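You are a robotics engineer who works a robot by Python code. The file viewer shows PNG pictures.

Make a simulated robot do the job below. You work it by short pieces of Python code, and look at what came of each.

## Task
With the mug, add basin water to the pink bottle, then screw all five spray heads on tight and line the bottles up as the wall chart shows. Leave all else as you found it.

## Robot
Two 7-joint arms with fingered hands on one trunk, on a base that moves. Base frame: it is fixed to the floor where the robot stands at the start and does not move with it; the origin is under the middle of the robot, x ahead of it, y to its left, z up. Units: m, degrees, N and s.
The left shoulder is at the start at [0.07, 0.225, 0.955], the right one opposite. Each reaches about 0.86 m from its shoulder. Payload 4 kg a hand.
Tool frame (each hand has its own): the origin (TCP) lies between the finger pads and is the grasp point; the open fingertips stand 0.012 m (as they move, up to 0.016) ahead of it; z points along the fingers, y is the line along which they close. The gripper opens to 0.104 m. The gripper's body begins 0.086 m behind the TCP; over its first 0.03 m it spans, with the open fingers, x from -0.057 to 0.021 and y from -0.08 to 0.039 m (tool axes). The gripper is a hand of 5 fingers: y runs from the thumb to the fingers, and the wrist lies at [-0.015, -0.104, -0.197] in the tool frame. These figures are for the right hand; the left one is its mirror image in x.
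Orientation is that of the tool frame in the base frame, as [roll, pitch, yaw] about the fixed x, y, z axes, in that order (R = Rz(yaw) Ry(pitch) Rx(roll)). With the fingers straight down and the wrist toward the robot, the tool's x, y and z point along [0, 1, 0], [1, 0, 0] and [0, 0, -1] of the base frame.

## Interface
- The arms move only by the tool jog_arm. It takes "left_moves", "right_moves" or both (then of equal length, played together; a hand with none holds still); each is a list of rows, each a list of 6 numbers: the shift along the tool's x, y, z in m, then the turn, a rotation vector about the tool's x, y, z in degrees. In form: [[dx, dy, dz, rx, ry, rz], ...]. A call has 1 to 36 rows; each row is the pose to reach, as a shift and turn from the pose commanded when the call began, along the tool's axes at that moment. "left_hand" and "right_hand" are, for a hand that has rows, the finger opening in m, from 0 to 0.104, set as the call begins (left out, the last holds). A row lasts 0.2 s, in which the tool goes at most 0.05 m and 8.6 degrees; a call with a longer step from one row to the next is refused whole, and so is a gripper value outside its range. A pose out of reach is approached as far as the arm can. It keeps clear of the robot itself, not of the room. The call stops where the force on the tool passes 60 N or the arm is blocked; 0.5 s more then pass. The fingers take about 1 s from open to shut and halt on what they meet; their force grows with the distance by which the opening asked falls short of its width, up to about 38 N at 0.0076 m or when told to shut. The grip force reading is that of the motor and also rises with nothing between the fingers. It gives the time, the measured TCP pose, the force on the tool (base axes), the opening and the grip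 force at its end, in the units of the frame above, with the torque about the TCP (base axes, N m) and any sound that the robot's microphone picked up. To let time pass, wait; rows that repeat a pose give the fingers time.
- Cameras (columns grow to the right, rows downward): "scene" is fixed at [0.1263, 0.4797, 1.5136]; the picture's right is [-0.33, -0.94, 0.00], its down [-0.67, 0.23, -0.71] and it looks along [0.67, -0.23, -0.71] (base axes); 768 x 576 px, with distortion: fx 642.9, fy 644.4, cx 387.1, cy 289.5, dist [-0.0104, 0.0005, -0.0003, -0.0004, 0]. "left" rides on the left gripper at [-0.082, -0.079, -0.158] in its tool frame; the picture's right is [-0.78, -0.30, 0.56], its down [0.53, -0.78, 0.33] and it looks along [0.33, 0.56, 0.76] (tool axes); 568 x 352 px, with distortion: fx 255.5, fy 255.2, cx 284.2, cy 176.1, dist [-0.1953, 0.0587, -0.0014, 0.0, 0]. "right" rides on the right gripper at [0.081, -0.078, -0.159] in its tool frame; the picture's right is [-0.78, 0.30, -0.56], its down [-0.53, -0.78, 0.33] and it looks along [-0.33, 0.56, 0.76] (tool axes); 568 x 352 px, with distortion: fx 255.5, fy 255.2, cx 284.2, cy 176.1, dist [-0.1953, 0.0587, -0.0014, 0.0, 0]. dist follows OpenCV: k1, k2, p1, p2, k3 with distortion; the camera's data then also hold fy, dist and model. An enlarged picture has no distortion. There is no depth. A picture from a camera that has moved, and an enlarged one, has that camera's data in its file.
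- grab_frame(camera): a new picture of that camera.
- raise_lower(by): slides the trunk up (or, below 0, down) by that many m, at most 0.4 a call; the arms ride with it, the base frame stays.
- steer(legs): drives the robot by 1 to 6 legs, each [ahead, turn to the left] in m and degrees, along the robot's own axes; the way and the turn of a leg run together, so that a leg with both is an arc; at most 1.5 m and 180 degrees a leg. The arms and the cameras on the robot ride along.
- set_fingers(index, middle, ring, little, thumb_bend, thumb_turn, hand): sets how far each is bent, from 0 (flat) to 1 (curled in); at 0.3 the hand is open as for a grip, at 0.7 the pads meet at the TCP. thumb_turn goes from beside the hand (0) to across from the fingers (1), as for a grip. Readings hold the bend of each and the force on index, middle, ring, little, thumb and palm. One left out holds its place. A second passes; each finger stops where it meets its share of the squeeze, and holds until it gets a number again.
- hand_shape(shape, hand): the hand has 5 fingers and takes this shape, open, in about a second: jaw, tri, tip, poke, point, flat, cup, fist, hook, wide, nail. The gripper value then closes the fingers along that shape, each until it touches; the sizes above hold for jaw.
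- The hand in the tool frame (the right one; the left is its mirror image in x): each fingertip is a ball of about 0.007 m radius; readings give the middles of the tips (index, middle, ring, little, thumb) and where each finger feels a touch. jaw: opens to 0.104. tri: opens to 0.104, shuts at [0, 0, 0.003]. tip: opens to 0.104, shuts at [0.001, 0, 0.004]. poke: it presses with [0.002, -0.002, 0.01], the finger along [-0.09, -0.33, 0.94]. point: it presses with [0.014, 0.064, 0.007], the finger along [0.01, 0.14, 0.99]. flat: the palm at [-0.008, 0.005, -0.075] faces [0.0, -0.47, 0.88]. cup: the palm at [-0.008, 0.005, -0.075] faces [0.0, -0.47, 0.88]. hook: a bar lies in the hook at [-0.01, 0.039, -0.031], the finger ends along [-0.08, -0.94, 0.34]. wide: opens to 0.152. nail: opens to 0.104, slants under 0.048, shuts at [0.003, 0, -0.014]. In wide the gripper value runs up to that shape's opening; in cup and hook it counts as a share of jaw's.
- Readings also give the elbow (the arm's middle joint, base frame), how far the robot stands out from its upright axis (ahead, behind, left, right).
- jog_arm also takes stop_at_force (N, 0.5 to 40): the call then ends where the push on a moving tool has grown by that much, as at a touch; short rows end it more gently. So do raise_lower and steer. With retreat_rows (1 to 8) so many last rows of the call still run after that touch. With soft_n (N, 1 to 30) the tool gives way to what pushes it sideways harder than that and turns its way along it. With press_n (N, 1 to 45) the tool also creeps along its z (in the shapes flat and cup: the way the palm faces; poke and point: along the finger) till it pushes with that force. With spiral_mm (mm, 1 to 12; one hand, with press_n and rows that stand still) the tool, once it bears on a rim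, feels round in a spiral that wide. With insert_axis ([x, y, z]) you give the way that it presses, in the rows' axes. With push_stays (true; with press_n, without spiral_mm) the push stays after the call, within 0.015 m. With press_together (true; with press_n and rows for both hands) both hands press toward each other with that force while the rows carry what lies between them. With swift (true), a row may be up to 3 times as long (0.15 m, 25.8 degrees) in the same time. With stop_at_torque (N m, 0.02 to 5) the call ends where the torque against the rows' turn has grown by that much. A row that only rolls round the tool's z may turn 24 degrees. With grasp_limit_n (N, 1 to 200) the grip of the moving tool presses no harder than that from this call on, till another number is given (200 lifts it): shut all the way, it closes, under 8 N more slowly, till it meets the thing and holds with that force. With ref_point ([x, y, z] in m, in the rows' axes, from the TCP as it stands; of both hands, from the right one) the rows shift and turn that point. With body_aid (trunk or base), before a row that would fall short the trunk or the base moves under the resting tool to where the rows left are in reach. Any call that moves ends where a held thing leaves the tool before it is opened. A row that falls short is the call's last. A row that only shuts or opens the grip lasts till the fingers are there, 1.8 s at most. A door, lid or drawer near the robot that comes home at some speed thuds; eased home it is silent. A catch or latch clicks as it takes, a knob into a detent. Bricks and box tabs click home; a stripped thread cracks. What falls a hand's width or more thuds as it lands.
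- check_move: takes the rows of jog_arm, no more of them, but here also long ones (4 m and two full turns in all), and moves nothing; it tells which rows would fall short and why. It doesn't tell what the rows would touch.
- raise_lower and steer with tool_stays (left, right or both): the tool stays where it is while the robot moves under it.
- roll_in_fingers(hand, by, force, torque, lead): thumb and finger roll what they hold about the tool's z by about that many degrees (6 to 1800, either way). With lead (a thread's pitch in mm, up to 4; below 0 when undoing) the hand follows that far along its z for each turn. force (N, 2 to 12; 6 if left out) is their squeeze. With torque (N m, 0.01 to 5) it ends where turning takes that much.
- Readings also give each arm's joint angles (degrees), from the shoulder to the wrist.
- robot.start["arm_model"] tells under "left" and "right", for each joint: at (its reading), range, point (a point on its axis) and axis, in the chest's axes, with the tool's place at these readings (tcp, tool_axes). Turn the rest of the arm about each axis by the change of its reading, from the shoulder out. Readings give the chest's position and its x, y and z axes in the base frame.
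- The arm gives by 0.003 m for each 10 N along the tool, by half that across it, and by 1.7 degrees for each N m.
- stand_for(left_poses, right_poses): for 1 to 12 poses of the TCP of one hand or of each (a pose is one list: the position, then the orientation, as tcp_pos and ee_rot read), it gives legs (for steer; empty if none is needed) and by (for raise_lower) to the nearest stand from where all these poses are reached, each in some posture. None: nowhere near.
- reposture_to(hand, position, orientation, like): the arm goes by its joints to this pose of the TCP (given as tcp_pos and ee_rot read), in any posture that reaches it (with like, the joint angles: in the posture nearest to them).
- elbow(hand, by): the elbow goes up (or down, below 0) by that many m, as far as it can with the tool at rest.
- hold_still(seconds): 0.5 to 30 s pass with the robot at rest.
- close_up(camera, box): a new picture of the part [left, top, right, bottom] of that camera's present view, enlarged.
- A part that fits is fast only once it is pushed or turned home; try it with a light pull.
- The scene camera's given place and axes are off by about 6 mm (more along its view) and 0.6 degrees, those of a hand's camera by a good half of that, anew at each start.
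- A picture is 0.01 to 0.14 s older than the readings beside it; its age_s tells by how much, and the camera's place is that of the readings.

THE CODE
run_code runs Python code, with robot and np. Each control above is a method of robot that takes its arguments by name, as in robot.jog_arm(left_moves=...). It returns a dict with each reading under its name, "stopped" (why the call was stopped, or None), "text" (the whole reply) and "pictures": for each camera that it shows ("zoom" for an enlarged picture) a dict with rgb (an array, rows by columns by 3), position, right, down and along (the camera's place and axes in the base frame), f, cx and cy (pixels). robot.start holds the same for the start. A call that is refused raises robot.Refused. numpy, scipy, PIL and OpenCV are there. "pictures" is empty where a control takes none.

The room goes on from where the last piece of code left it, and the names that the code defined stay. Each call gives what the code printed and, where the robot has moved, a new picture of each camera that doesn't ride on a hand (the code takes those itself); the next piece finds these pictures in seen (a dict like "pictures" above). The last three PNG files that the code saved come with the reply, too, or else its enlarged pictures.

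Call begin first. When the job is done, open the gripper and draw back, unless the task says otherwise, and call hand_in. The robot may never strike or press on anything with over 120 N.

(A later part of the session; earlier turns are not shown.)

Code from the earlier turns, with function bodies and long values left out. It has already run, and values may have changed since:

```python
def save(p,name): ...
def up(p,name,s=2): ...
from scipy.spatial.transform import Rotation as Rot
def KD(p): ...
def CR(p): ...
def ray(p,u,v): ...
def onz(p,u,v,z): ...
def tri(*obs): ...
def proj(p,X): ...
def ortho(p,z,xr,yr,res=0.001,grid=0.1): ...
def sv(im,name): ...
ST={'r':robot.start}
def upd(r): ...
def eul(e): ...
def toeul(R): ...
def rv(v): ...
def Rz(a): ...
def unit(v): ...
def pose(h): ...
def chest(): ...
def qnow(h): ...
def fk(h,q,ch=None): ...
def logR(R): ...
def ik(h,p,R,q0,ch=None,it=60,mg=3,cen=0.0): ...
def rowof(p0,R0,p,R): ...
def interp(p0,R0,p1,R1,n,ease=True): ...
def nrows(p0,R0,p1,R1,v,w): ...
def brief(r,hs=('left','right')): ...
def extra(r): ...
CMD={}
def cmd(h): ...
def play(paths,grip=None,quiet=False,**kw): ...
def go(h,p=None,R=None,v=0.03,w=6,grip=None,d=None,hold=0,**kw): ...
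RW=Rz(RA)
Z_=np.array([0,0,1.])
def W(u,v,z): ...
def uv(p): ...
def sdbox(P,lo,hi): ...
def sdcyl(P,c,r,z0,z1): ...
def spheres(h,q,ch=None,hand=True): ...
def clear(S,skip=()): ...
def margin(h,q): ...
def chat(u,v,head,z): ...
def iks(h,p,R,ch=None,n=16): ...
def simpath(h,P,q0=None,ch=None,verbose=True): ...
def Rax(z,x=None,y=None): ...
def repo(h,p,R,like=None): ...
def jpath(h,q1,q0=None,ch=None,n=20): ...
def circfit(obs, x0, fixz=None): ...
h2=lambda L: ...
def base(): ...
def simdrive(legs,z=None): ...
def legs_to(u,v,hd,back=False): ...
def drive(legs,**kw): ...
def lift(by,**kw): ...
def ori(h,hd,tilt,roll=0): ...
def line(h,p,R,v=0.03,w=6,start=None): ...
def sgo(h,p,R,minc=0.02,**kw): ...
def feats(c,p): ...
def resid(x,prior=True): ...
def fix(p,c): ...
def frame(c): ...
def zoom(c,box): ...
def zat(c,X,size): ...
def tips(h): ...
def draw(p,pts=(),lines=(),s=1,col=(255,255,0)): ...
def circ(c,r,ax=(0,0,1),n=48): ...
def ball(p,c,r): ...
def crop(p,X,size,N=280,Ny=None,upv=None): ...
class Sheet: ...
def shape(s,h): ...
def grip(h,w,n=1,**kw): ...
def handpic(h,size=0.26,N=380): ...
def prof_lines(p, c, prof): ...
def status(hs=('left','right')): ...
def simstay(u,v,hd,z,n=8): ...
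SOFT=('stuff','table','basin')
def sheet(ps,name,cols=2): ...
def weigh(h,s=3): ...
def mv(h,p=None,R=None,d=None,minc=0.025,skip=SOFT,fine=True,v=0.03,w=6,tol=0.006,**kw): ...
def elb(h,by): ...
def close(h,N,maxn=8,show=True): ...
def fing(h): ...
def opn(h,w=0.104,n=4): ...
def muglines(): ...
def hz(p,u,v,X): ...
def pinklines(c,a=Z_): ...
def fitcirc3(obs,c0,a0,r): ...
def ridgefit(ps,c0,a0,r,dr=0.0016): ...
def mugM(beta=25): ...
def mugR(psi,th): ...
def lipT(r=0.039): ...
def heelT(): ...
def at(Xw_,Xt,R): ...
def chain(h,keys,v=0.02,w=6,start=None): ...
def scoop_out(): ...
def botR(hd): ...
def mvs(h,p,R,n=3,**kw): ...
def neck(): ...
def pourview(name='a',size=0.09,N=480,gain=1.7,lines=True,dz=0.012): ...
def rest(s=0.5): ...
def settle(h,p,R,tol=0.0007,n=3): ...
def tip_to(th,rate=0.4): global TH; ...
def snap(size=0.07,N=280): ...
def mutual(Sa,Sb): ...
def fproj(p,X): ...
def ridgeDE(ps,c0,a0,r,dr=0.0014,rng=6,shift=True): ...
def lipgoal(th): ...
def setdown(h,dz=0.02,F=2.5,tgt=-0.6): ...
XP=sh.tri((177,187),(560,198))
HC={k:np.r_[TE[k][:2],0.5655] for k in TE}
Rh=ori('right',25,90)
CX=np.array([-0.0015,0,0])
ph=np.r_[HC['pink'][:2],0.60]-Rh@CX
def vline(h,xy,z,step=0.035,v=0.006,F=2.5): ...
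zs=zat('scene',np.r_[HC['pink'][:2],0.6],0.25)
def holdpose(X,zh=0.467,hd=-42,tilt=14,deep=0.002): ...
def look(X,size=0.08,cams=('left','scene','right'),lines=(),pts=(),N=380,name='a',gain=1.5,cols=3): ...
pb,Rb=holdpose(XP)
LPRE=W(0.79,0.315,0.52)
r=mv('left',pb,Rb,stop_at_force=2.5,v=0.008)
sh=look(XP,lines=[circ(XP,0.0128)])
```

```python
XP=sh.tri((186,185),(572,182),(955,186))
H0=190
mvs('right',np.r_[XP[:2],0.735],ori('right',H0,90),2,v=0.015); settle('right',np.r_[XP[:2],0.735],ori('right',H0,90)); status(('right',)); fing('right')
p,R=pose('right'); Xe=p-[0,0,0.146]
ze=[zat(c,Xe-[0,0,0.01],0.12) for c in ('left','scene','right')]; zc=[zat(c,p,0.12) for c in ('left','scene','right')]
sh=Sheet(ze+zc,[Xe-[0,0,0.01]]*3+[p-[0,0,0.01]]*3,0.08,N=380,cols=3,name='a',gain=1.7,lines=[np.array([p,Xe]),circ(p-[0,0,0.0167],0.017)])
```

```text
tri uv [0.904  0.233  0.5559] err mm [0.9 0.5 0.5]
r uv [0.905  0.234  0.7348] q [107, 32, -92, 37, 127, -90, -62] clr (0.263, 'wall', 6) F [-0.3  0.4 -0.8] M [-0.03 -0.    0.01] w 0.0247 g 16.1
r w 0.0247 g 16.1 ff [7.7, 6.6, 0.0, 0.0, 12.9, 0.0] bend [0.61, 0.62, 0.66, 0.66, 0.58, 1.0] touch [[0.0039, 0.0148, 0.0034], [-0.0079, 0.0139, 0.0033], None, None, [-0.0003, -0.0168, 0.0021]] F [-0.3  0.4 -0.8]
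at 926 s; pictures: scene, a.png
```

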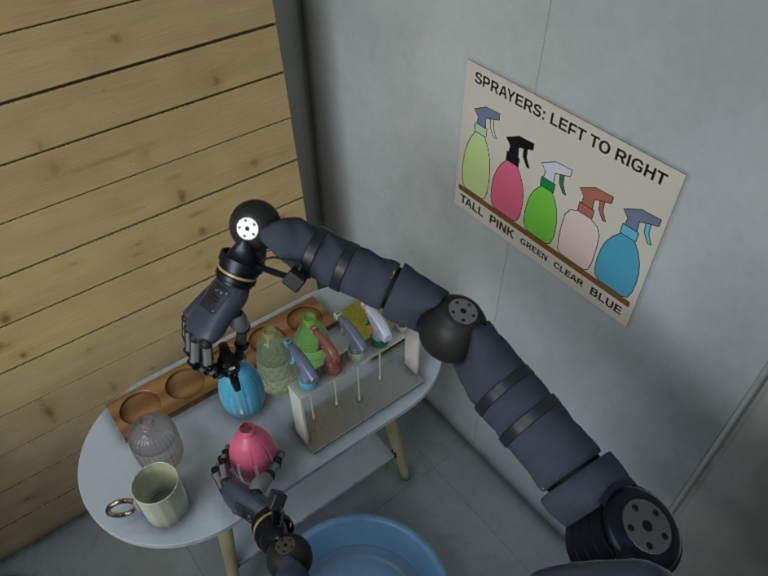

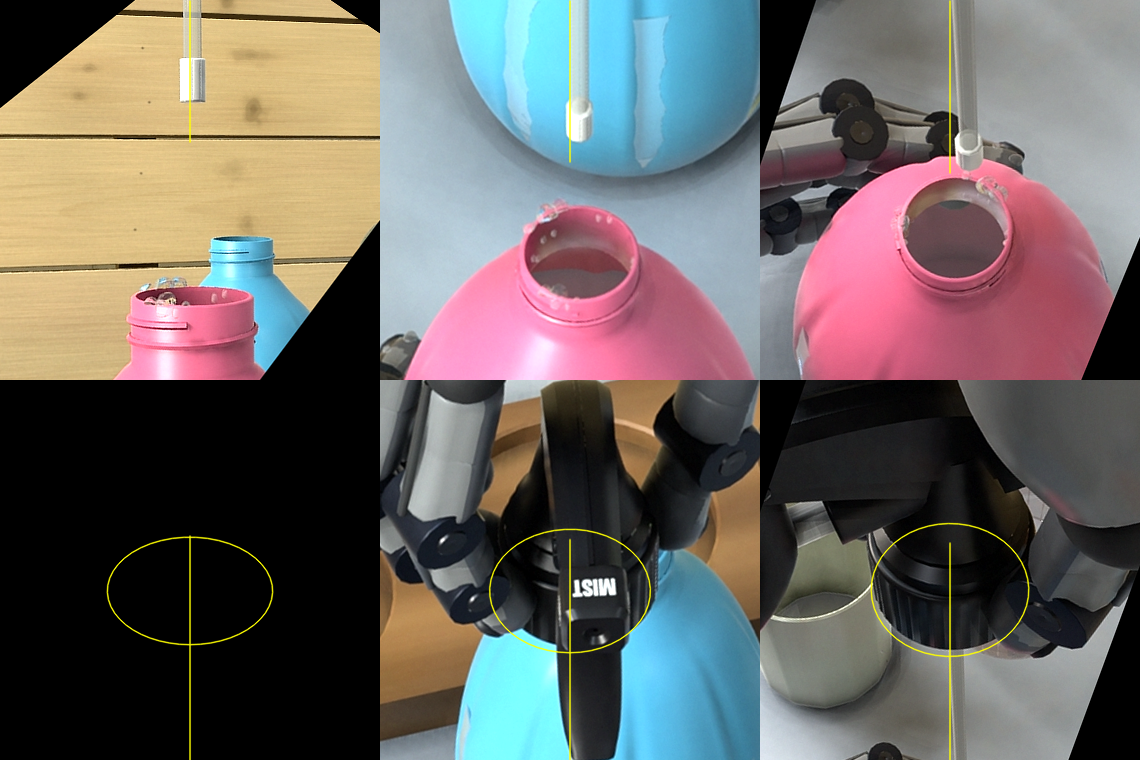

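```python
Xe=sh.tri((192,101),(579,139),(969,166)); Xc=sh.tri((577,588),(955,585)); p,R=pose('right')
HT=dict(c=R.T@(Xc-p),a=R.T@unit(Xc-Xe),L=np.linalg.norm(Xc-Xe)); print(HT)
def headpose(X,hd):
    R=ori('right',hd,90); a=R@HT['a']; R=Rot.from_rotvec(np.cross(a,Z_)).as_matrix()@R
    return np.array(X)-R@HT['c'],R
pt,Rt=headpose(np.r_[XP[:2],0.556+0.010],H0)
mv('right',np.r_[pt[:2],0.72],Rt)
ok=vline('right',pt,pt[2]); print(ok); settle('right',pt,Rt); status()
def headlines():
    p,R=pose('right'); c=p+R@HT['c']; a=R@HT['a']; return [circ(c,0.017,a),circ(c+a*0.018,0.017,a)]
sh=look(XP+[0,0,0.008],0.07,lines=headlines()+[circ(XP,0.0128)],gain=1.9)
```

```text
tri uv [0.9064 0.2319 0.5966] err mm [1.6 1.4 1.6]
tri uv [0.9052 0.2327 0.7189] err mm [0.7 0.7]
{'c': array([-0.0001, -0.0013,  0.0159]), 'a': array([ 0.0118,  0.0088, -0.9999]), 'L': np.float64(0.12234387104779576)}
True
l uv [0.905  0.2328 0.466 ] q [52, -15, -74, 43, -40, -24, 172] clr (0.179, 'shelf', 6) F [-0.2  1.1  0.8] M [ 0.08 -0.1   0.02] w 0.0844 g 21.8
r uv [0.9029 0.2333 0.5817] q [95, 39, -98, 51, 130, -72, -66] clr (0.228, 'wall', 6) F [-0.6 -0.6 -0.3] M [0.03 0.   0.  ] w 0.0252 g 16.2
at 950 s; pictures: scene, a.png
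```

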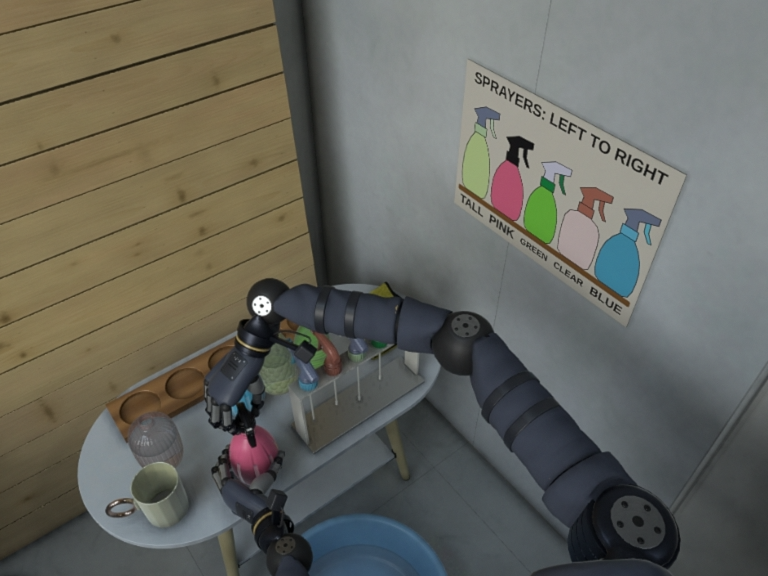

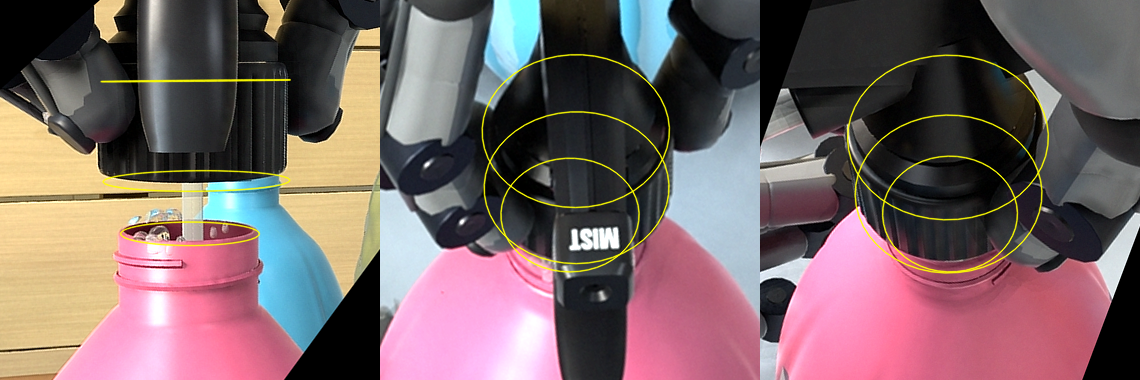

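```python
left_dir=sh.c[0]['right']; XP2=XP-np.r_[left_dir[:2],0]*0.0006
pt,Rt=headpose(np.r_[XP2[:2],0.556+0.003],H0); mv('right',pt,Rt,v=0.003)
r=mv('right',pt-[0,0,0.018],Rt,v=0.001,stop_at_force=3.0,fine=False,tol=0.03); r=rest(1.5)
def hstate(tag=''):
    r=ST['r']; p,R=pose('right'); c=p+R@HT['c']; hd_=np.degrees(np.arctan2(*uv(R[:,0])[1::-1]))
    print(tag,'collar',uv(c),'hd %.1f'%hd_,'FR',uv(r.get('right_mean force',r['right_force'])).round(1),'MR',uv(r['right_moment']).round(2),'FL',uv(r.get('left_mean force',r['left_force'])).round(1),'ML',uv(r['left_moment']).round(2),'w',r['right_gripper_width'],r['left_gripper_width'],'q',qnow('right').round().astype(int).tolist())
hstate()
def side(X=None,size=0.07,N=280):
    X=XP if X is None else X; k=crop(zat('left',X,size*1.7),X,size,N); k['rgb']=np.clip(k['rgb']*1.8,0,255).astype(np.uint8); return k
sh=look(XP,0.07,gain=1.9)
```

```text
>> stopped in row 24 (right hand): the force on the tool changed by as much as was asked; the commanded pose now lies on the row's line, as far along as the tool got
stopped: stopped in row 24 (right hand): the force on the tool changed by as mu
 collar [0.906  0.233  0.5455] hd -170.1 FR [-0.8 -0.2  1.2] MR [0.02 0.03 0.01] FL [0.7 0.2 0.3] ML [ 0.1  -0.03 -0.01] w 0.025 0.0844 q [93, 39, -97, 50, 129, -71, -67]
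at 961 s; pictures: scene, a.png
```

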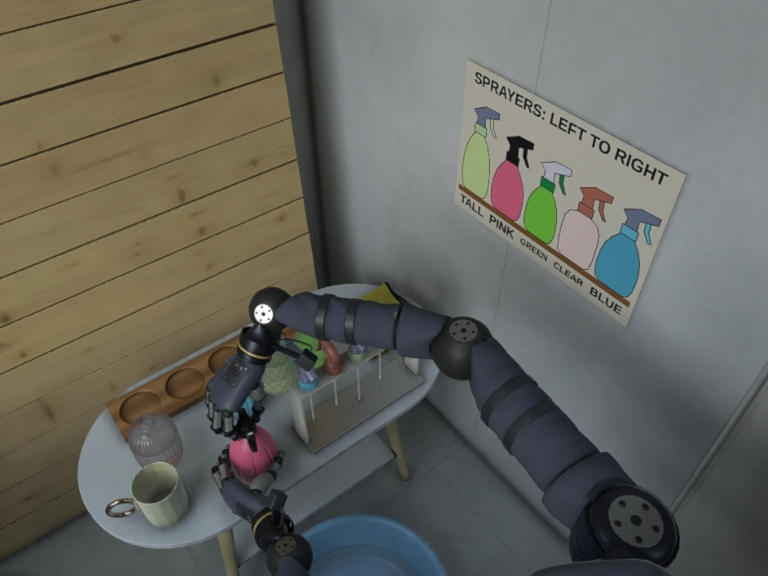

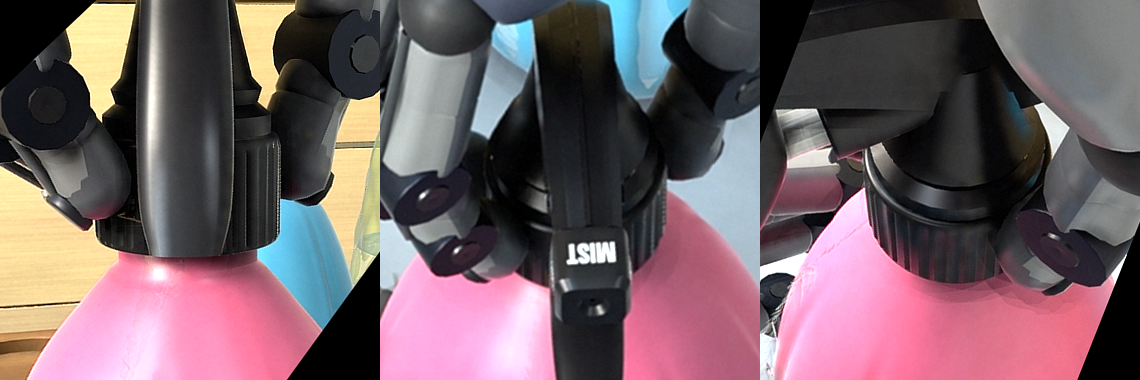

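```python
def turn(deg,step=4,press=4,tq=0.25,axis=None,h='right',**kw):
    CMD.pop(h,None); p,R=pose(h); c=p+R@HT['c'] if axis is None else np.array(axis)
    n=int(np.ceil(abs(deg)/step)); assert n<=36
    P=[(c+Rz(-a)@(p-c),Rz(-a)@R) for a in np.linspace(0,deg,n+1)[1:]]
    q=qnow(h); wc=(9,); me=0
    for k in P: q,e=ik(h,*k,q,mg=0); me=max(me,e); wc=min(wc,clear(spheres(h,q),SOFT))
    if me>0.003 or wc[0]<0.025: raise RuntimeError('turn not made %.4f %s %s'%(me,wc,q.round()))
    if press: kw['press_n']=press
    if tq: kw['stop_at_torque']=tq
    r=play({h:P},quiet=True,**kw); CMD.pop(h,None)
    ex=' | '.join(s for s in extra(r).split(' | ') if s and 'joints allow' not in s and '_touch' not in s and 'mean force' not in s)
    if ex: print('>>',ex)
    return r
ims=[]
for i in range(4):
    r=turn(45); st=r['stopped']; rest(); hstate(str(i)); ims.append(side())
    if st: break
sheet(ims,'a',4); fing('right'); fing('left')
```

```text
0 collar [0.9048 0.2328 0.5443] hd 145.0 FR [-1.8 -0.4  3.4] MR [-0.02 -0.03  0.04] FL [1.5 0.5 0.1] ML [ 0.05 -0.05 -0.06] w 0.0255 0.0844 q [103, 48, -112, 79, 101, -43, 1]
1 collar [0.9041 0.2322 0.5443] hd 100.0 FR [-1.2 -0.2  2.6] MR [-0.03 -0.04  0.05] FL [1.6 0.7 0.1] ML [ 0.03 -0.01 -0.02] w 0.0258 0.0844 q [109, 42, -119, 88, 68, -58, 74]
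2 collar [0.905  0.2321 0.543 ] hd 55.2 FR [-1.3  0.5  4.4] MR [-0.01  0.    0.04] FL [ 1.3 -0.5  0.2] ML [ 0.06 -0.13  0.01] w 0.0251 0.0844 q [105, 29, -117, 75, 71, -86, 110]
3 collar [0.9056 0.2335 0.5422] hd 9.9 FR [-0.8  0.9  3.6] MR [-0.02 -0.03  0.02] FL [ 1.  -0.8  0.5] ML [ 0.05 -0.13 -0.02] w 0.0241 0.0844 q [97, 13, -111, 41, 81, -108, 132]
r w 0.0241 g 16.0 ff [7.6, 7.0, 0.0, 0.0, 13.5, 0.0] bend [0.61, 0.63, 0.66, 0.66, 0.58, 1.0] touch [[0.0038, 0.0153, 0.0045], [-0.0093, 0.013, 0.0037], None, None, [-0.0006, -0.0166, 0.0025]] F [-1.3  0.5  3.7]
l w 0.0844 g 22.2 ff [11.2, 5.8, 3.3, 0.1, 20.5, 0.1] bend [0.4, 0.39, 0.4, 0.43, 0.37, 0.99] touch [[-0.006, 0.0421, 0.004], [0.0103, 0.0429, 0.0039], [0.0274, 0.0421, -0.0005], None, [0.0004, -0.0418, 0.0029]] F [0.  0.1 0.4]
at 979 s; pictures: scene, a.png
```

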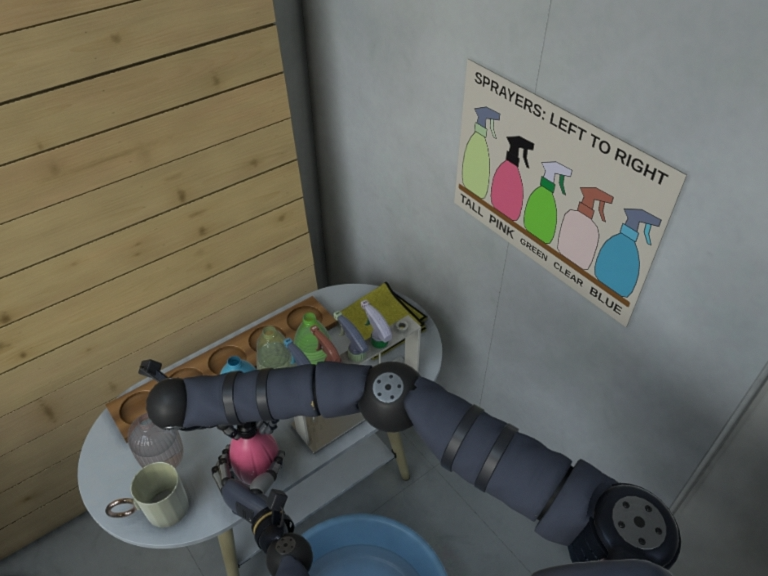

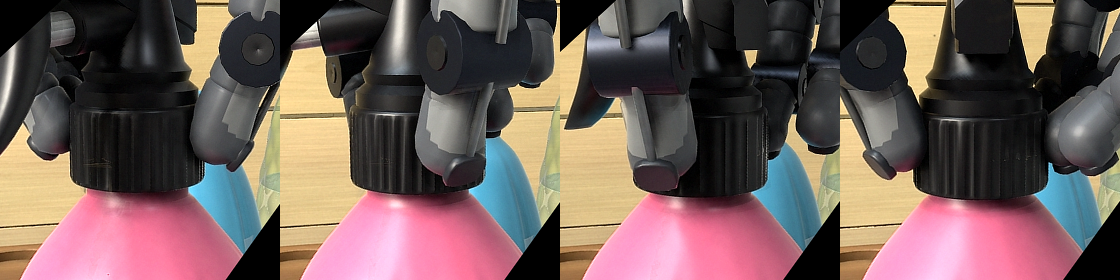

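```python
def regrasp(hd_,N=22,up_=0.075,zc=None,wopen=0.05):
    rest(); p,R=pose('right'); c=p+R@HT['c']; CMD.pop('right',None)
    cur=np.degrees(np.arctan2(*uv(R[:,0])[1::-1])); cur=cur+360 if cur<-90 else cur
    ax=XP; zt=c[2]+0.0150 if zc is None else zc
    opn('right',wopen,4)
    r=mv('right',np.r_[p[:2],zt+up_],R,v=0.008,stop_at_force=3,fine=False); assert not r['stopped']
    n=int(np.ceil(abs(hd_-cur)/45))
    for a in np.linspace(cur,hd_,n+1)[1:]:
        Rn=ori('right',a,90); mv('right',np.r_[ax[:2],zt+up_]-Rn@CX,Rn,fine=False,w=8)
    pn=np.r_[ax[:2],zt]-Rn@CX
    settle('right',pn+[0,0,up_],Rn,tol=0.001,n=1)
    r=mv('right',pn+[0,0,0.004],Rn,v=0.008,stop_at_force=2.5,fine=False); assert not r['stopped']
    settle('right',pn,Rn,tol=0.001,n=2)
    close('right',N); rest(); CMD.pop('right',None); p,R=pose('right'); HT['c']=R.T@(np.r_[ax[:2],c[2]]-p); HT['a']=R.T@Z_
regrasp(190); hstate('regrasped'); ims=[side()]
for i in range(4):
    r=turn(45,step=3); st=r['stopped']; rest(); hstate(str(i)); ims.append(side())
    if st: break
sheet(ims,'a',5); fing('right'); fing('left')
```

```text
r w 0.0215 g 21.9 ff [12.6, 8.1, 0.1, 0.0, 20.1, 0.0] bend [0.6, 0.6, 0.65, 0.66, 0.6, 1.0] touch [[0.0059, 0.0161, 0.0042], [-0.0071, 0.016, 0.0044], None, None, [0.0002, -0.0153, 0.0028]] F [ 1.3 -0.4  0. ]
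regrasped collar [0.904 0.233 0.542] hd -170.1 FR [ 0.6 -0.3  0.3] MR [ 0.07  0.04 -0.04] FL [-0.3 -0.   0.5] ML [ 0.08 -0.09  0.09] w 0.0215 0.0843 q [89, 40, -88, 52, 122, -73, -65]
0 collar [0.9045 0.2333 0.5421] hd 144.9 FR [ 0.6 -1.8  3.4] MR [ 0.01 -0.    0.03] FL [-0.6  1.4  0.4] ML [ 0.02 -0.06 -0.05] w 0.0215 0.0843 q [95, 50, -99, 80, 92, -48, 4]
1 collar [0.9051 0.2338 0.5403] hd 100.0 FR [ 1.6 -1.   3.5] MR [-0.   -0.04  0.02] FL [-1.4  1.1 -0. ] ML [ 0.07 -0.08  0.  ] w 0.022 0.0843 q [98, 44, -103, 88, 61, -67, 70]
2 collar [0.9055 0.2319 0.5402] hd 55.3 FR [ 1.3 -1.1  3.4] MR [-0.02 -0.02  0.08] FL [-1.1  1.2 -0.1] ML [ 0.03 -0.06 -0.05] w 0.0221 0.0843 q [95, 30, -101, 73, 61, -94, 106]
3 collar [0.9038 0.2331 0.5396] hd 10.0 FR [ 0.4 -1.8  4.2] MR [ 0.   -0.03  0.07] FL [ 0.1  2.  -0.5] ML [ 0.06 -0.04 -0.09] w 0.0225 0.0843 q [91, 12, -96, 37, 66, -112, 128]
r w 0.0225 g 22.1 ff [14.7, 8.5, 0.0, 0.1, 19.2, 0.0] bend [0.61, 0.61, 0.65, 0.66, 0.6, 1.0] touch [[0.0049, 0.0147, 0.0043], [-0.01, 0.0158, 0.0032], None, None, [-0.0004, -0.0147, 0.0031]] F [-0.  -1.8  4.2]
l w 0.0843 g 22.2 ff [11.5, 6.1, 3.3, 0.0, 19.9, 0.0] bend [0.39, 0.39, 0.4, 0.43, 0.37, 0.99] touch [[-0.0057, 0.0421, 0.0042], [0.0121, 0.0434, 0.0037], [0.0263, 0.0421, -0.0002], None, [0.0001, -0.0418, 0.0035]] F [0.  2.7 0.7]
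at 1025 s; pictures: scene, a.png
```

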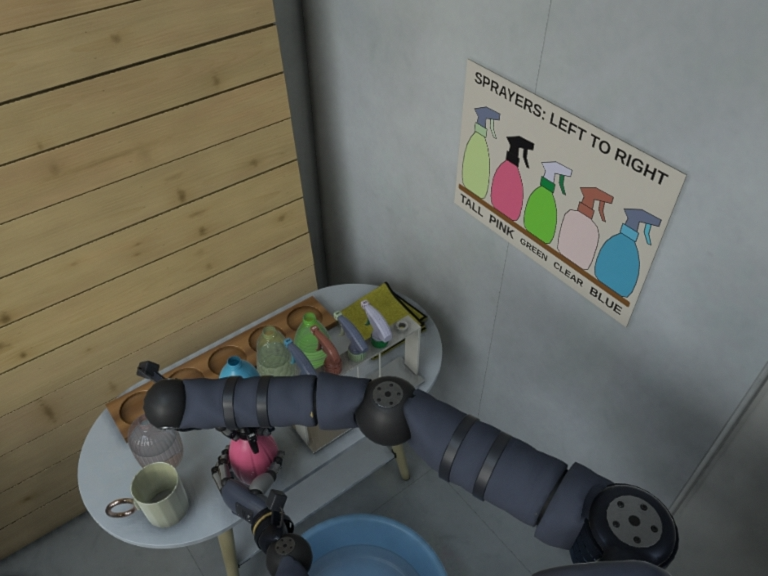

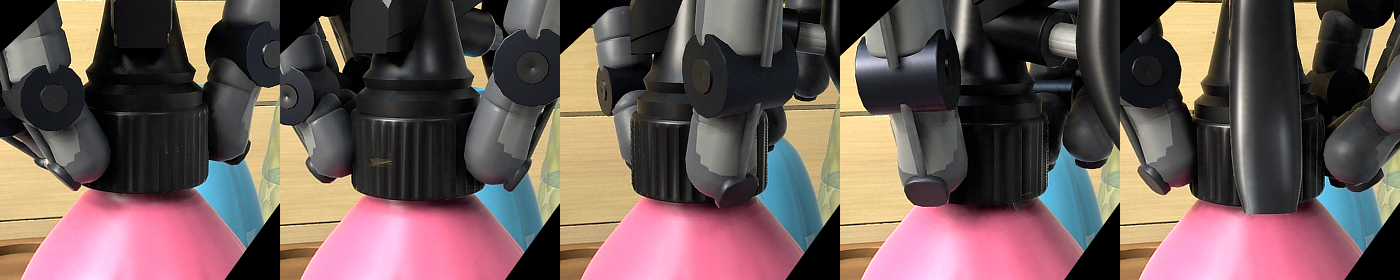

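```python
regrasp(190,N=28); hstate('regrasped'); ims=[side()]
for i in range(4):
    r=turn(45,step=2.5); st=r['stopped']; rest(); hstate(str(i)); ims.append(side())
    if st: break
sheet(ims,'a',5); fing('right'); fing('left')
```

```text
r w 0.0218 g 28.0 ff [15.4, 9.8, 0.1, 0.0, 24.4, 0.1] bend [0.6, 0.6, 0.65, 0.66, 0.6, 1.0] touch [[0.0056, 0.0159, 0.0042], [-0.0083, 0.0174, 0.0038], None, None, [-0.0003, -0.0151, 0.0034]] F [ 1.1 -0.6  0.3]
regrasped collar [0.904  0.233  0.5396] hd -169.7 FR [ 0.9 -0.7  0.2] MR [0.09 0.04 0.01] FL [-0.6 -0.1  1.3] ML [ 0.09 -0.1   0.03] w 0.0217 0.0843 q [86, 40, -82, 53, 117, -74, -64]
0 collar [0.9032 0.2331 0.5391] hd 145.2 FR [-1.5 -0.1  3.2] MR [ 0.05 -0.02  0.03] FL [ 1.6  0.8 -0.2] ML [ 0.03 -0.05 -0.04] w 0.0218 0.0843 q [90, 50, -91, 80, 87, -51, 4]
>> stopped in row 18 (right hand): the torque grew by the amount asked; the commanded pose is now the measured one
1 collar [0.9032 0.234  0.5387] hd 104.4 FR [0.7 0.2 0.8] MR [-0.   -0.01  0.3 ] FL [-0.4  0.1  0.3] ML [ 0.03 -0.06 -0.21] w 0.023 0.0842 q [92, 46, -94, 88, 58, -68, 63]
r w 0.023 g 27.5 ff [18.2, 8.7, 0.1, 0.0, 24.1, 0.1] bend [0.61, 0.6, 0.65, 0.66, 0.59, 1.0] touch [[0.0049, 0.0151, 0.0044], [-0.009, 0.0155, 0.0043], None, None, [-0.0011, -0.0149, 0.0021]] F [ 0.6 -0.8  1.7]
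l w 0.0842 g 22.1 ff [10.9, 5.6, 3.3, 0.1, 20.4, 0.1] bend [0.4, 0.39, 0.4, 0.43, 0.37, 0.99] touch [[-0.0063, 0.0413, 0.0034], [0.0111, 0.0431, 0.0045], [0.0267, 0.0421, 0.0002], None, [-0.0003, -0.0423, 0.0023]] F [-0.   0.2  0.8]
at 1065 s; pictures: scene, a.png
```

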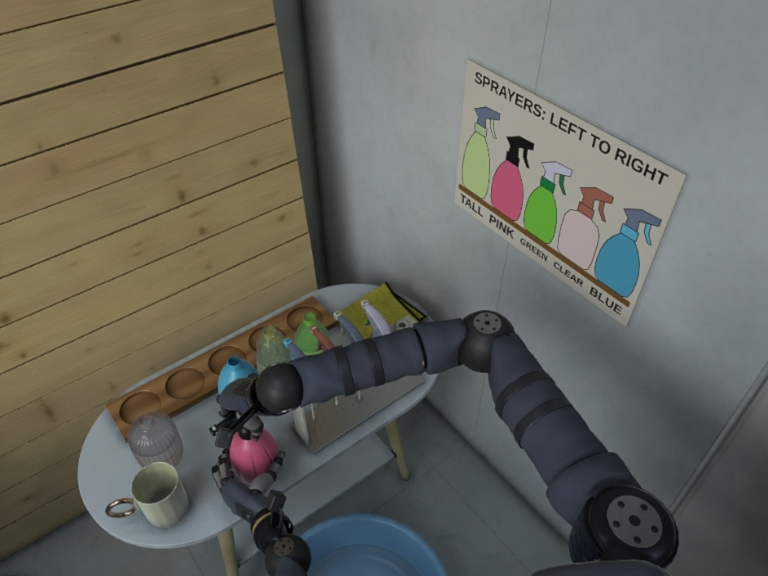

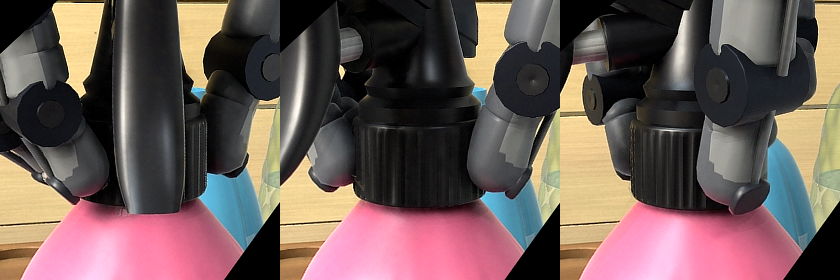

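```python
def tqz(n=3):
    v=[]
    for i in range(n): r=rest(); v.append([r['right_moment'][2],r['left_moment'][2]])
    return np.mean(v,0)
def hdg(): p,R=pose('right'); return np.degrees(np.arctan2(*uv(R[:,0])[1::-1]))
def snaps():
    c=XP; a=crop(zat('right',c+[0,0,0.02],0.2),c+[0,0,0.02],0.12,280); b=crop(zat('left',c-[0,0,0.03],0.25),c-[0,0,0.03],0.15,280)
    return [np.clip(k['rgb']*1.8,0,255).astype(np.uint8) for k in (a,b)]
close('right',38,show=False); close('left',28,show=False); rest(); CMD.clear()
ims=[snaps()]; print(hdg(),tqz())
p,R=pose('right'); CMD['right']=(p,R); c=p+R@HT['c']
for i in range(1,13):
    a=2.5*i; r=play({'right':[(c+Rz(-a)@(p-c),Rz(-a)@R)]*2},quiet=True); t=tqz(); print(a,'%.1f'%hdg(),t.round(2),ST['r']['right_gripper_width'],[s for s in r['text'].split('\n') if 'sound' in s or 'crack' in s or 'click' in s])
    if i%3==0: ims.append(snaps())
    if t[0]>0.68: break
ims.append(snaps()); sheet([i[0] for i in ims]+[i[1] for i in ims],'a',len(ims)); fing('right'); fing('left')
```

```text
104.2 [ 0.1433 -0.1533]
2.5 101.6 [ 0.22 -0.21] 0.0202 []
5.0 99.5 [ 0.25 -0.25] 0.0198 []
7.5 97.2 [ 0.37 -0.35] 0.0197 []
10.0 94.8 [ 0.41 -0.39] 0.0195 []
12.5 91.9 [ 0.28 -0.29] 0.0198 []
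15.0 89.3 [ 0.22 -0.2 ] 0.0192 []
17.5 86.8 [ 0.2  -0.16] 0.0198 []
20.0 84.6 [ 0.2 -0.2] 0.02 []
22.5 82.0 [ 0.42 -0.34] 0.0166 []
25.0 79.7 [ 0.33 -0.31] 0.0134 []
27.5 77.2 [ 0.46 -0.41] 0.0138 []
30.0 74.7 [ 0.49 -0.46] 0.0138 []
r w 0.0138 g 38.7 ff [0.0, 19.6, 5.1, 0.0, 21.0, 0.0] bend [0.71, 0.64, 0.67, 0.7, 0.67, 0.99] touch [None, [-0.0102, 0.0123, 0.003], [-0.0251, 0.0077, -0.0005], None, [0.0065, -0.008, -0.0255]] F [ 8.1  2.2 -0.2]
l w 0.0801 g 27.7 ff [12.2, 6.0, 3.7, 0.0, 30.2, 0.1] bend [0.42, 0.41, 0.42, 0.45, 0.38, 1.0] touch [[-0.0069, 0.0379, 0.0035], [0.0098, 0.0396, 0.0025], [0.0264, 0.0384, -0.0004], None, [0.0016, -0.0458, 0.0023]] F [-6.5 -2.3  4.9]
at 1103 s; pictures: scene, a.png
```

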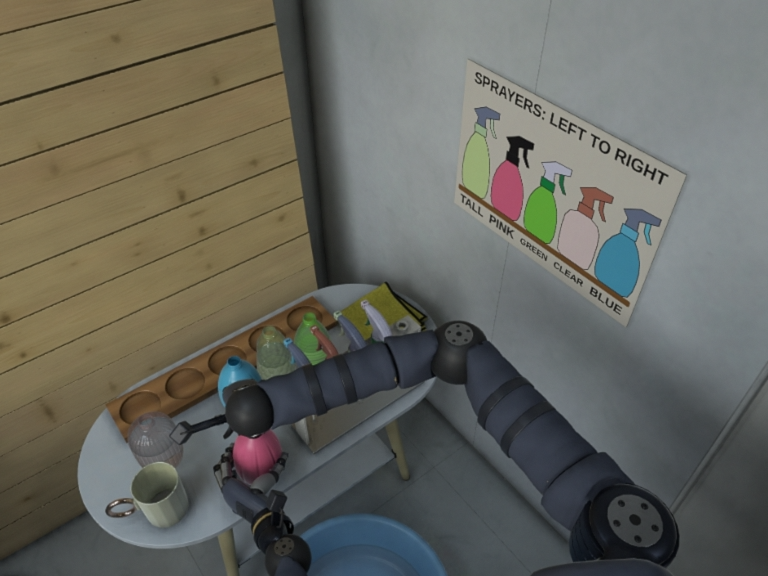

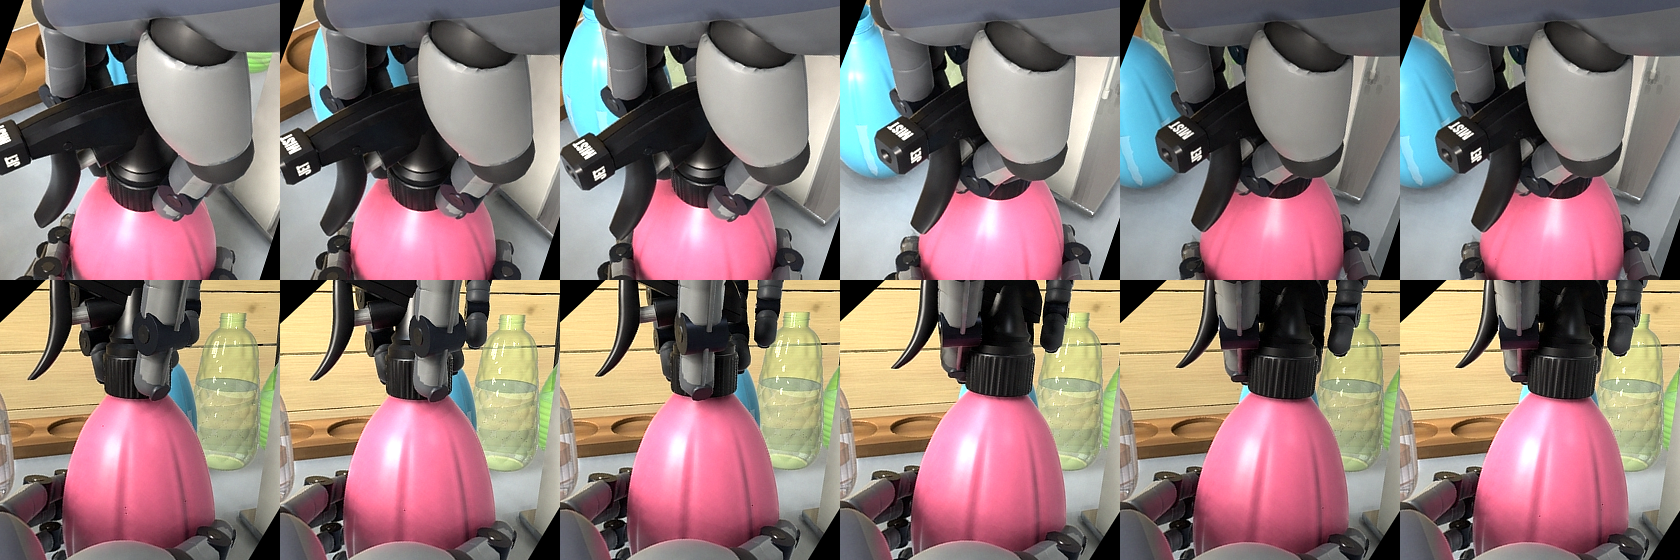

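```python
p,R=cmd('right'); play({'right':[(c+Rz(4)@(p-c),Rz(4)@R)]},quiet=True)
opn('right',0.03,3); opn('right',0.062,4); rest(); fing('right'); print(ST['r']['right_fingertips']); CMD.clear()
r=mv('right',d=[0,0,0.085],v=0.006,stop_at_force=3,fine=False); assert not r['stopped']
opn('left',0.10,4); rest(1); fing('left'); status()
Xh=XP+[0,0,0.03]
sh=look(Xh,0.16,gain=1.7,lines=[circ(np.r_[XP[:2],0.539],0.017)])
```

```text
r w 0.0622 g 0.1 ff [0.1, 0.1, 0.0, 0.0, 0.0, 0.0] bend [0.46, 0.46, 0.46, 0.46, 0.46, 0.99] touch None F [ 0.4 -0.6  0.4]
[[0.0062, 0.0387, 0.0032], [-0.0116, 0.0379, 0.0045], [-0.0284, 0.0382, -0.0002], [-0.0434, 0.0404, -0.0117], [-0.0001, -0.0389, 0.0026]]
l w 0.0997 g 0.0 ff [0.0, 0.0, 0.0, 0.0, 0.0, 0.0] bend [0.33, 0.31, 0.31, 0.33, 0.31, 0.97] touch None F [-0.3  0.2 -0.2]
l uv [0.9046 0.2316 0.4657] q [52, -15, -73, 43, -40, -24, 172] clr (0.177, 'shelf', 6) F [-0.3  0.2 -0.2] M [0.01 0.01 0.01] w 0.0997 g 0.0
r uv [0.9061 0.2336 0.6375] q [99, 38, -91, 81, 60, -91, 81] clr (0.233, 'wall', 6) F [-0.   0.5  0.2] M [-0.01 -0.01 -0.01] w 0.0622 g 0.0
at 1119 s; pictures: scene, a.png
```

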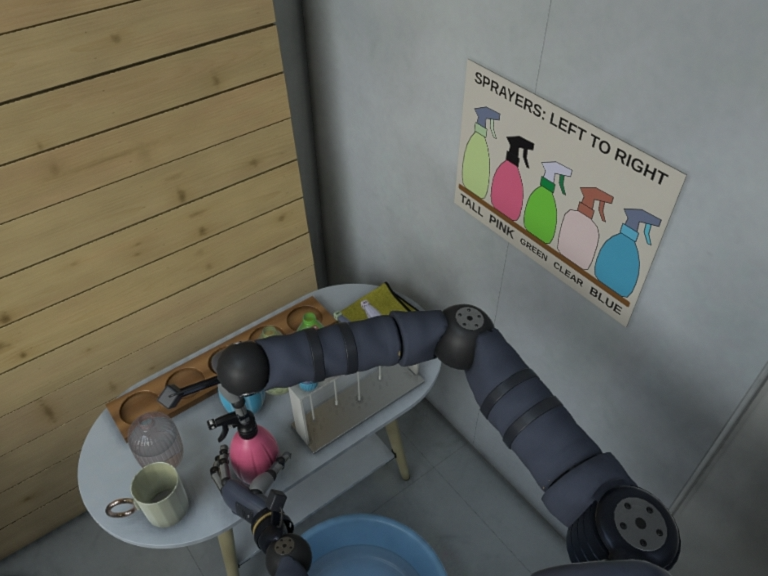

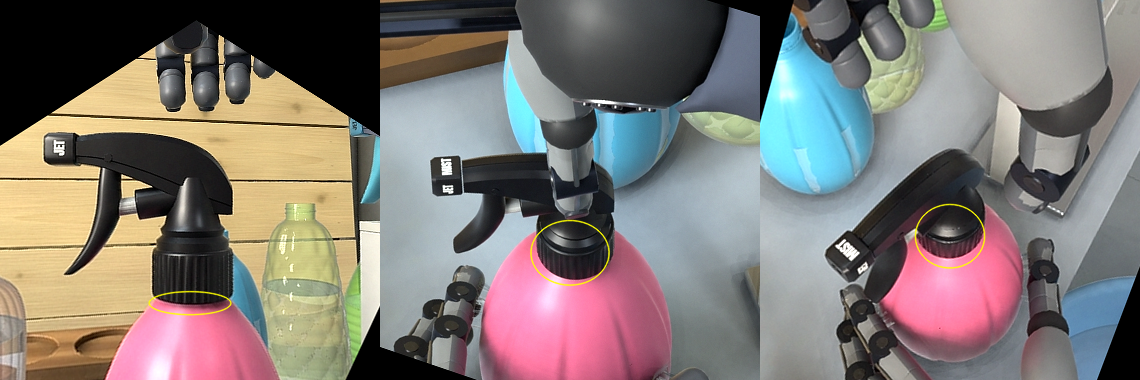

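```python
Xa=sh.tri((193,303),(574,254),(949,229)); Xz=sh.tri((60,149),(447,175),(848,252)); d=uv(Xz-Xa); NH=np.degrees(np.arctan2(d[1],d[0])); print('nozzle heading',NH,d)
def wrenchpose(Xa,nh,mode,hw=(0.008,0.0065),gap=0.003):
    n=RW@Rz(nh)[:,0]; t=Rz(-90)@n; T=np.array(ST['r']['right_fingertips']); vt=T[2]-T[4]
    F=Xa+0.039*n-(hw[1]+0.007+gap)*t+[0,0,0.063]; B=Xa-0.003*n+(hw[0]+0.007+gap)*t+[0,0,0.054]
    Tw,Rw=(F,B) if mode=='A' else (B,F); vw=Rw-Tw
    phi=np.degrees(np.arctan2(*uv(vw)[1::-1]))+np.degrees(np.arctan2(vt[1],vt[0])); R=ori('right',phi,90)
    k=np.cross(unit(R@vt),unit(vw)); R=Rot.from_rotvec(k).as_matrix()@R
    p=(Tw+Rw)/2-R@(T[2]+T[4])/2; print('wrench heading %.0f'%(phi%360),'need %.4f have %.4f'%(np.linalg.norm(vw),np.linalg.norm(vt)),'lean %.1f'%np.degrees(np.linalg.norm(k)))
    return p,R
close('left',28); opn('right',0.034,4); rest(); print(ST['r']['right_fingertips'])
pw,Rw=wrenchpose(Xa,NH,'A')
mv('right',pw+[0,0,0.035],Rw); status(('right',))
sh=look(Xa+[0,0,0.05],0.14,gain=1.7,pts=list(tips('right')[[2,4]]-[0,0,0.035]),lines=[circ(Xa,0.017)])
```

```text
tri uv [0.9051 0.2307 0.5376] err mm [0.6 1.4 1.3]
tri uv [0.9155 0.284  0.6029] err mm [2.2 2.  2.4]
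nozzle heading 78.93931952262177 [0.0104 0.0532 0.0653]
l w 0.082 g 28.4 ff [15.5, 7.6, 3.3, 0.0, 27.2, 0.1] bend [0.4, 0.39, 0.4, 0.43, 0.4, 0.98] touch [[-0.0062, 0.0418, 0.0043], [0.011, 0.0429, 0.0045], [0.0268, 0.0417, -0.0002], None, [-0.0002, -0.0424, 0.0018]] F [-0.1 -0.6 -0.2]
[[0.0061, 0.0236, 0.0037], [-0.0105, 0.0236, 0.0039], [-0.0288, 0.0245, 0.0002], [-0.043, 0.0259, -0.0124], [-0.001, -0.0237, 0.0024]]
wrench heading 58 need 0.0551 have 0.0557 lean 11.6
r uv [0.9173 0.2609 0.6337] q [97, 30, -86, 66, 64, -96, 94] clr (0.271, 'wall', 1) F [0.1 0.5 0.2] M [-0.01 -0.02 -0.03] w 0.0329 g 0.1
at 1133 s; pictures: scene, a.png
```

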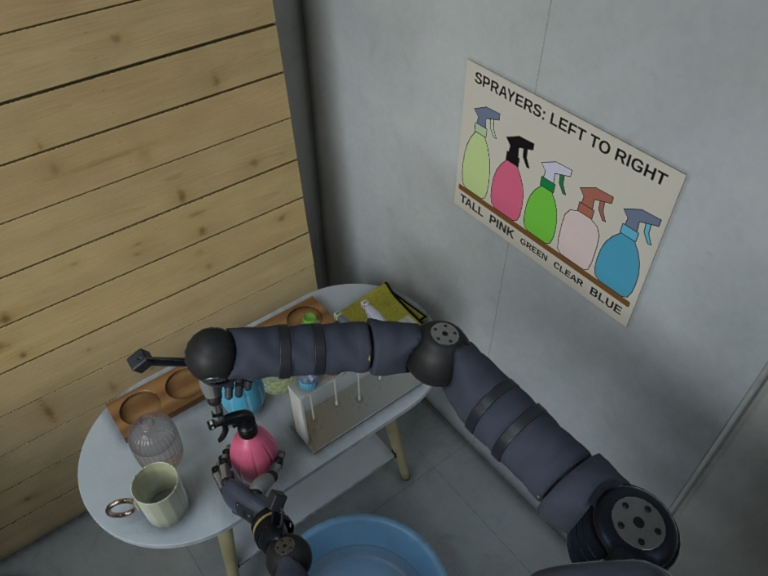

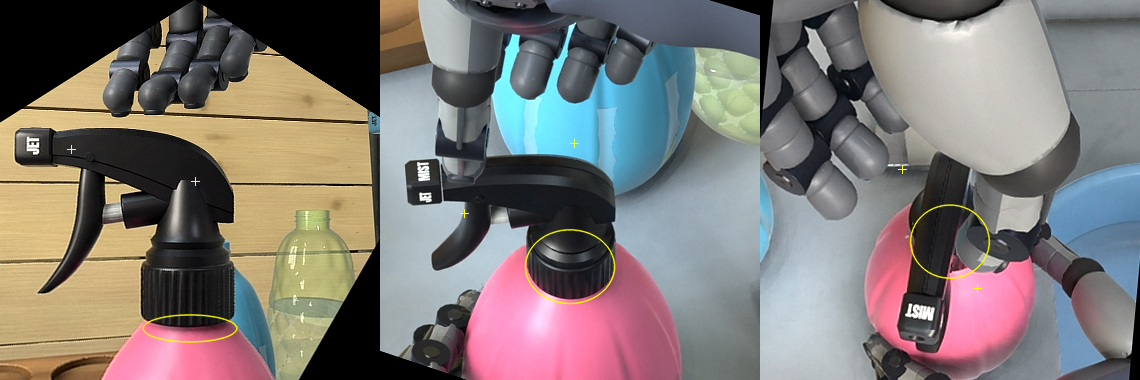

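```python
r=mv('right',pw,Rw,v=0.004,stop_at_force=2.5); assert not r['stopped']; fing('right')
def snaps():
    c=Xa; out=[]
    for cam,X,s in (('scene',c+[0,0,0.0],0.2),('left',c-[0,0,0.0],0.2)):
        k=crop(zat(cam,X,s*1.6),X,s,280); out.append(np.clip(k['rgb']*1.7,0,255).astype(np.uint8))
    return out
def wrench(Xa,pw,Rw,T=0.75,amax=40,step=2.0,a0=0):
    a=a0; log=[]
    while a<amax:
        a+=step; r=play({'right':[(Xa+Rz(-a)@(pw-Xa),Rz(-a)@Rw)]*2},quiet=True); t=tqz(2); rr=ST['r']
        snd=[s for s in r['text'].split('\n') if 'sound' in s or 'crack' in s or 'click' in s]
        print('%.0f'%a,t.round(2),rr['right_finger forces'][:5],'F',uv(rr['right_force']).round(1),'wl',rr['left_gripper_width'],snd or '',r['stopped'] or '')
        log.append((t[0]-t[1])/2)
        if log[-1]>T or snd or r['stopped'] or np.linalg.norm(rr['right_force'])>8 or (max(log)>0.4 and log[-1]<0.6*max(log)): break
    return a
ims=[snaps()]
aw=wrench(Xa,pw,Rw,T=0.55); ims.append(snaps())
sheet([i[0] for i in ims]+[i[1] for i in ims],'a',4); fing('right'); fing('left')
```

```text
r w 0.0329 g 0.1 ff [0.0, 0.1, 0.1, 0.0, 0.1, 0.0] bend [0.57, 0.57, 0.57, 0.57, 0.58, 1.0] touch None F [ 0.1 -0.3 -0.2]
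2 [-0. -0.] [0.0, 0.1, 0.1, 0.1, 0.0] F [-0.9 -0.9  0.1] wl 0.082  
4 [-0.02 -0.02] [0.0, 0.1, 0.1, 0.0, 0.0] F [0.3 0.3 0.4] wl 0.082  
6 [-0.    0.02] [0.1, 0.0, 0.0, 0.0, 0.1] F [-0.8  1.1 -0.2] wl 0.082  
8 [ 0.   -0.02] [0.1, 0.0, 0.0, 0.0, 0.4] F [-1.1  1.2  1. ] wl 0.082  
10 [ 0.02 -0.04] [0.1, 0.1, 0.0, 0.0, 0.9] F [-0.8 -0.7 -0.7] wl 0.082  
12 [ 0.03 -0.08] [0.1, 0.0, 0.0, 0.0, 1.4] F [-1.3 -0.4  0.9] wl 0.082  
14 [ 0.04 -0.08] [0.1, 0.0, 0.5, 0.0, 2.1] F [-2.9  0.5  1.1] wl 0.082  
16 [ 0.1  -0.17] [0.0, 0.0, 1.3, 0.1, 3.6] F [-1.6 -0.2  0.9] wl 0.082  
18 [ 0.24 -0.26] [0.0, 0.0, 3.6, 0.0, 5.8] F [-1.6  0.4  0.6] wl 0.082  
20 [ 0.36 -0.39] [0.0, 0.1, 6.1, 0.0, 8.0] F [-2.9  0.6  3.2] wl 0.082  
22 [ 0.48 -0.52] [0.0, 0.0, 8.2, 0.1, 10.1] F [-2.9  0.5  0.9] wl 0.082  
24 [ 0.59 -0.6 ] [0.0, 0.0, 10.3, 0.1, 12.0] F [-1.8 -0.6  1. ] wl 0.082  
r w 0.033 g 0.0 ff [0.0, 0.0, 10.3, 0.1, 12.0, 0.0] bend [0.57, 0.57, 0.57, 0.57, 0.57, 1.0] touch [None, None, [-0.0297, 0.0215, -0.0004], None, [0.0032, -0.022, 0.0036]] F [-1.8 -0.6  1. ]
l w 0.082 g 28.1 ff [16.8, 8.1, 3.6, 0.0, 26.2, 0.0] bend [0.39, 0.39, 0.4, 0.43, 0.41, 0.98] touch [[-0.0059, 0.0427, 0.0043], [0.0111, 0.0435, 0.0039], [0.0268, 0.0422, 0.0], None, [-0.0013, -0.0418, 0.003]] F [ 2.7 -0.7  1.1]
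at 1166 s; pictures: scene, a.png
```

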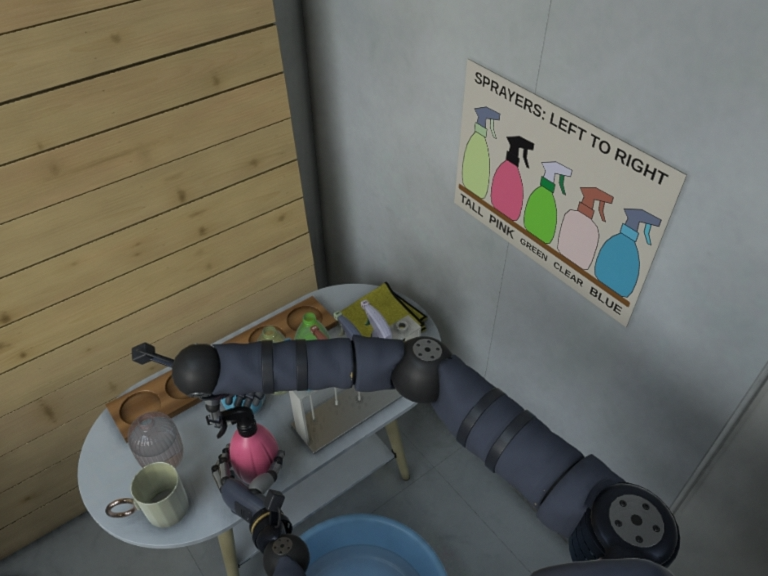

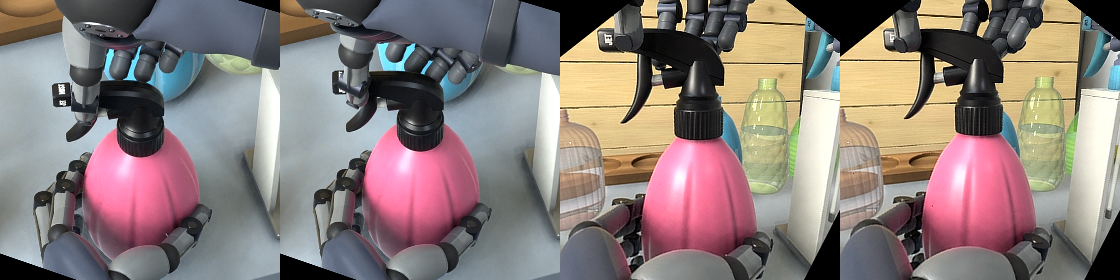

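```python
aw=wrench(Xa,pw,Rw,T=0.83,a0=aw,step=1.5,amax=45); ims.append(snaps())
for a in (aw-6,aw-12,aw-18): play({'right':[(Xa+Rz(-a)@(pw-Xa),Rz(-a)@Rw)]*2},quiet=True); print(a,tqz(2).round(2),ST['r']['right_finger forces'])
ims.append(snaps())
sheet([i[0] for i in ims]+[i[1] for i in ims],'a',4); fing('left')
```

```text
26 [ 0.8 -0.8] [0.0, 0.0, 14.2, 0.0, 15.6] F [-0.2 -1.   1.4] wl 0.082  
27 [ 0.94 -0.9 ] [0.1, 0.0, 16.5, 0.0, 17.4] F [-1.8 -0.1  0.5] wl 0.082  
21.0 [ 0.64 -0.67] [0.0, 0.0, 12.0, 0.1, 12.6, 0.0]
15.0 [ 0.19 -0.22] [0.0, 0.0, 3.8, 0.0, 4.4, 0.0]
9.0 [-0.    0.01] [0.1, 0.0, 0.0, 0.0, 0.2, 0.0]
l w 0.082 g 27.7 ff [15.2, 7.9, 3.4, 0.1, 26.3, 0.0] bend [0.39, 0.39, 0.4, 0.43, 0.41, 0.98] touch [[-0.0049, 0.0434, 0.0041], [0.011, 0.0435, 0.0042], [0.0271, 0.0425, 0.0], None, [-0.0015, -0.0416, 0.0036]] F [0.1 0.1 0.5]
at 1179 s; pictures: scene, a.png
```

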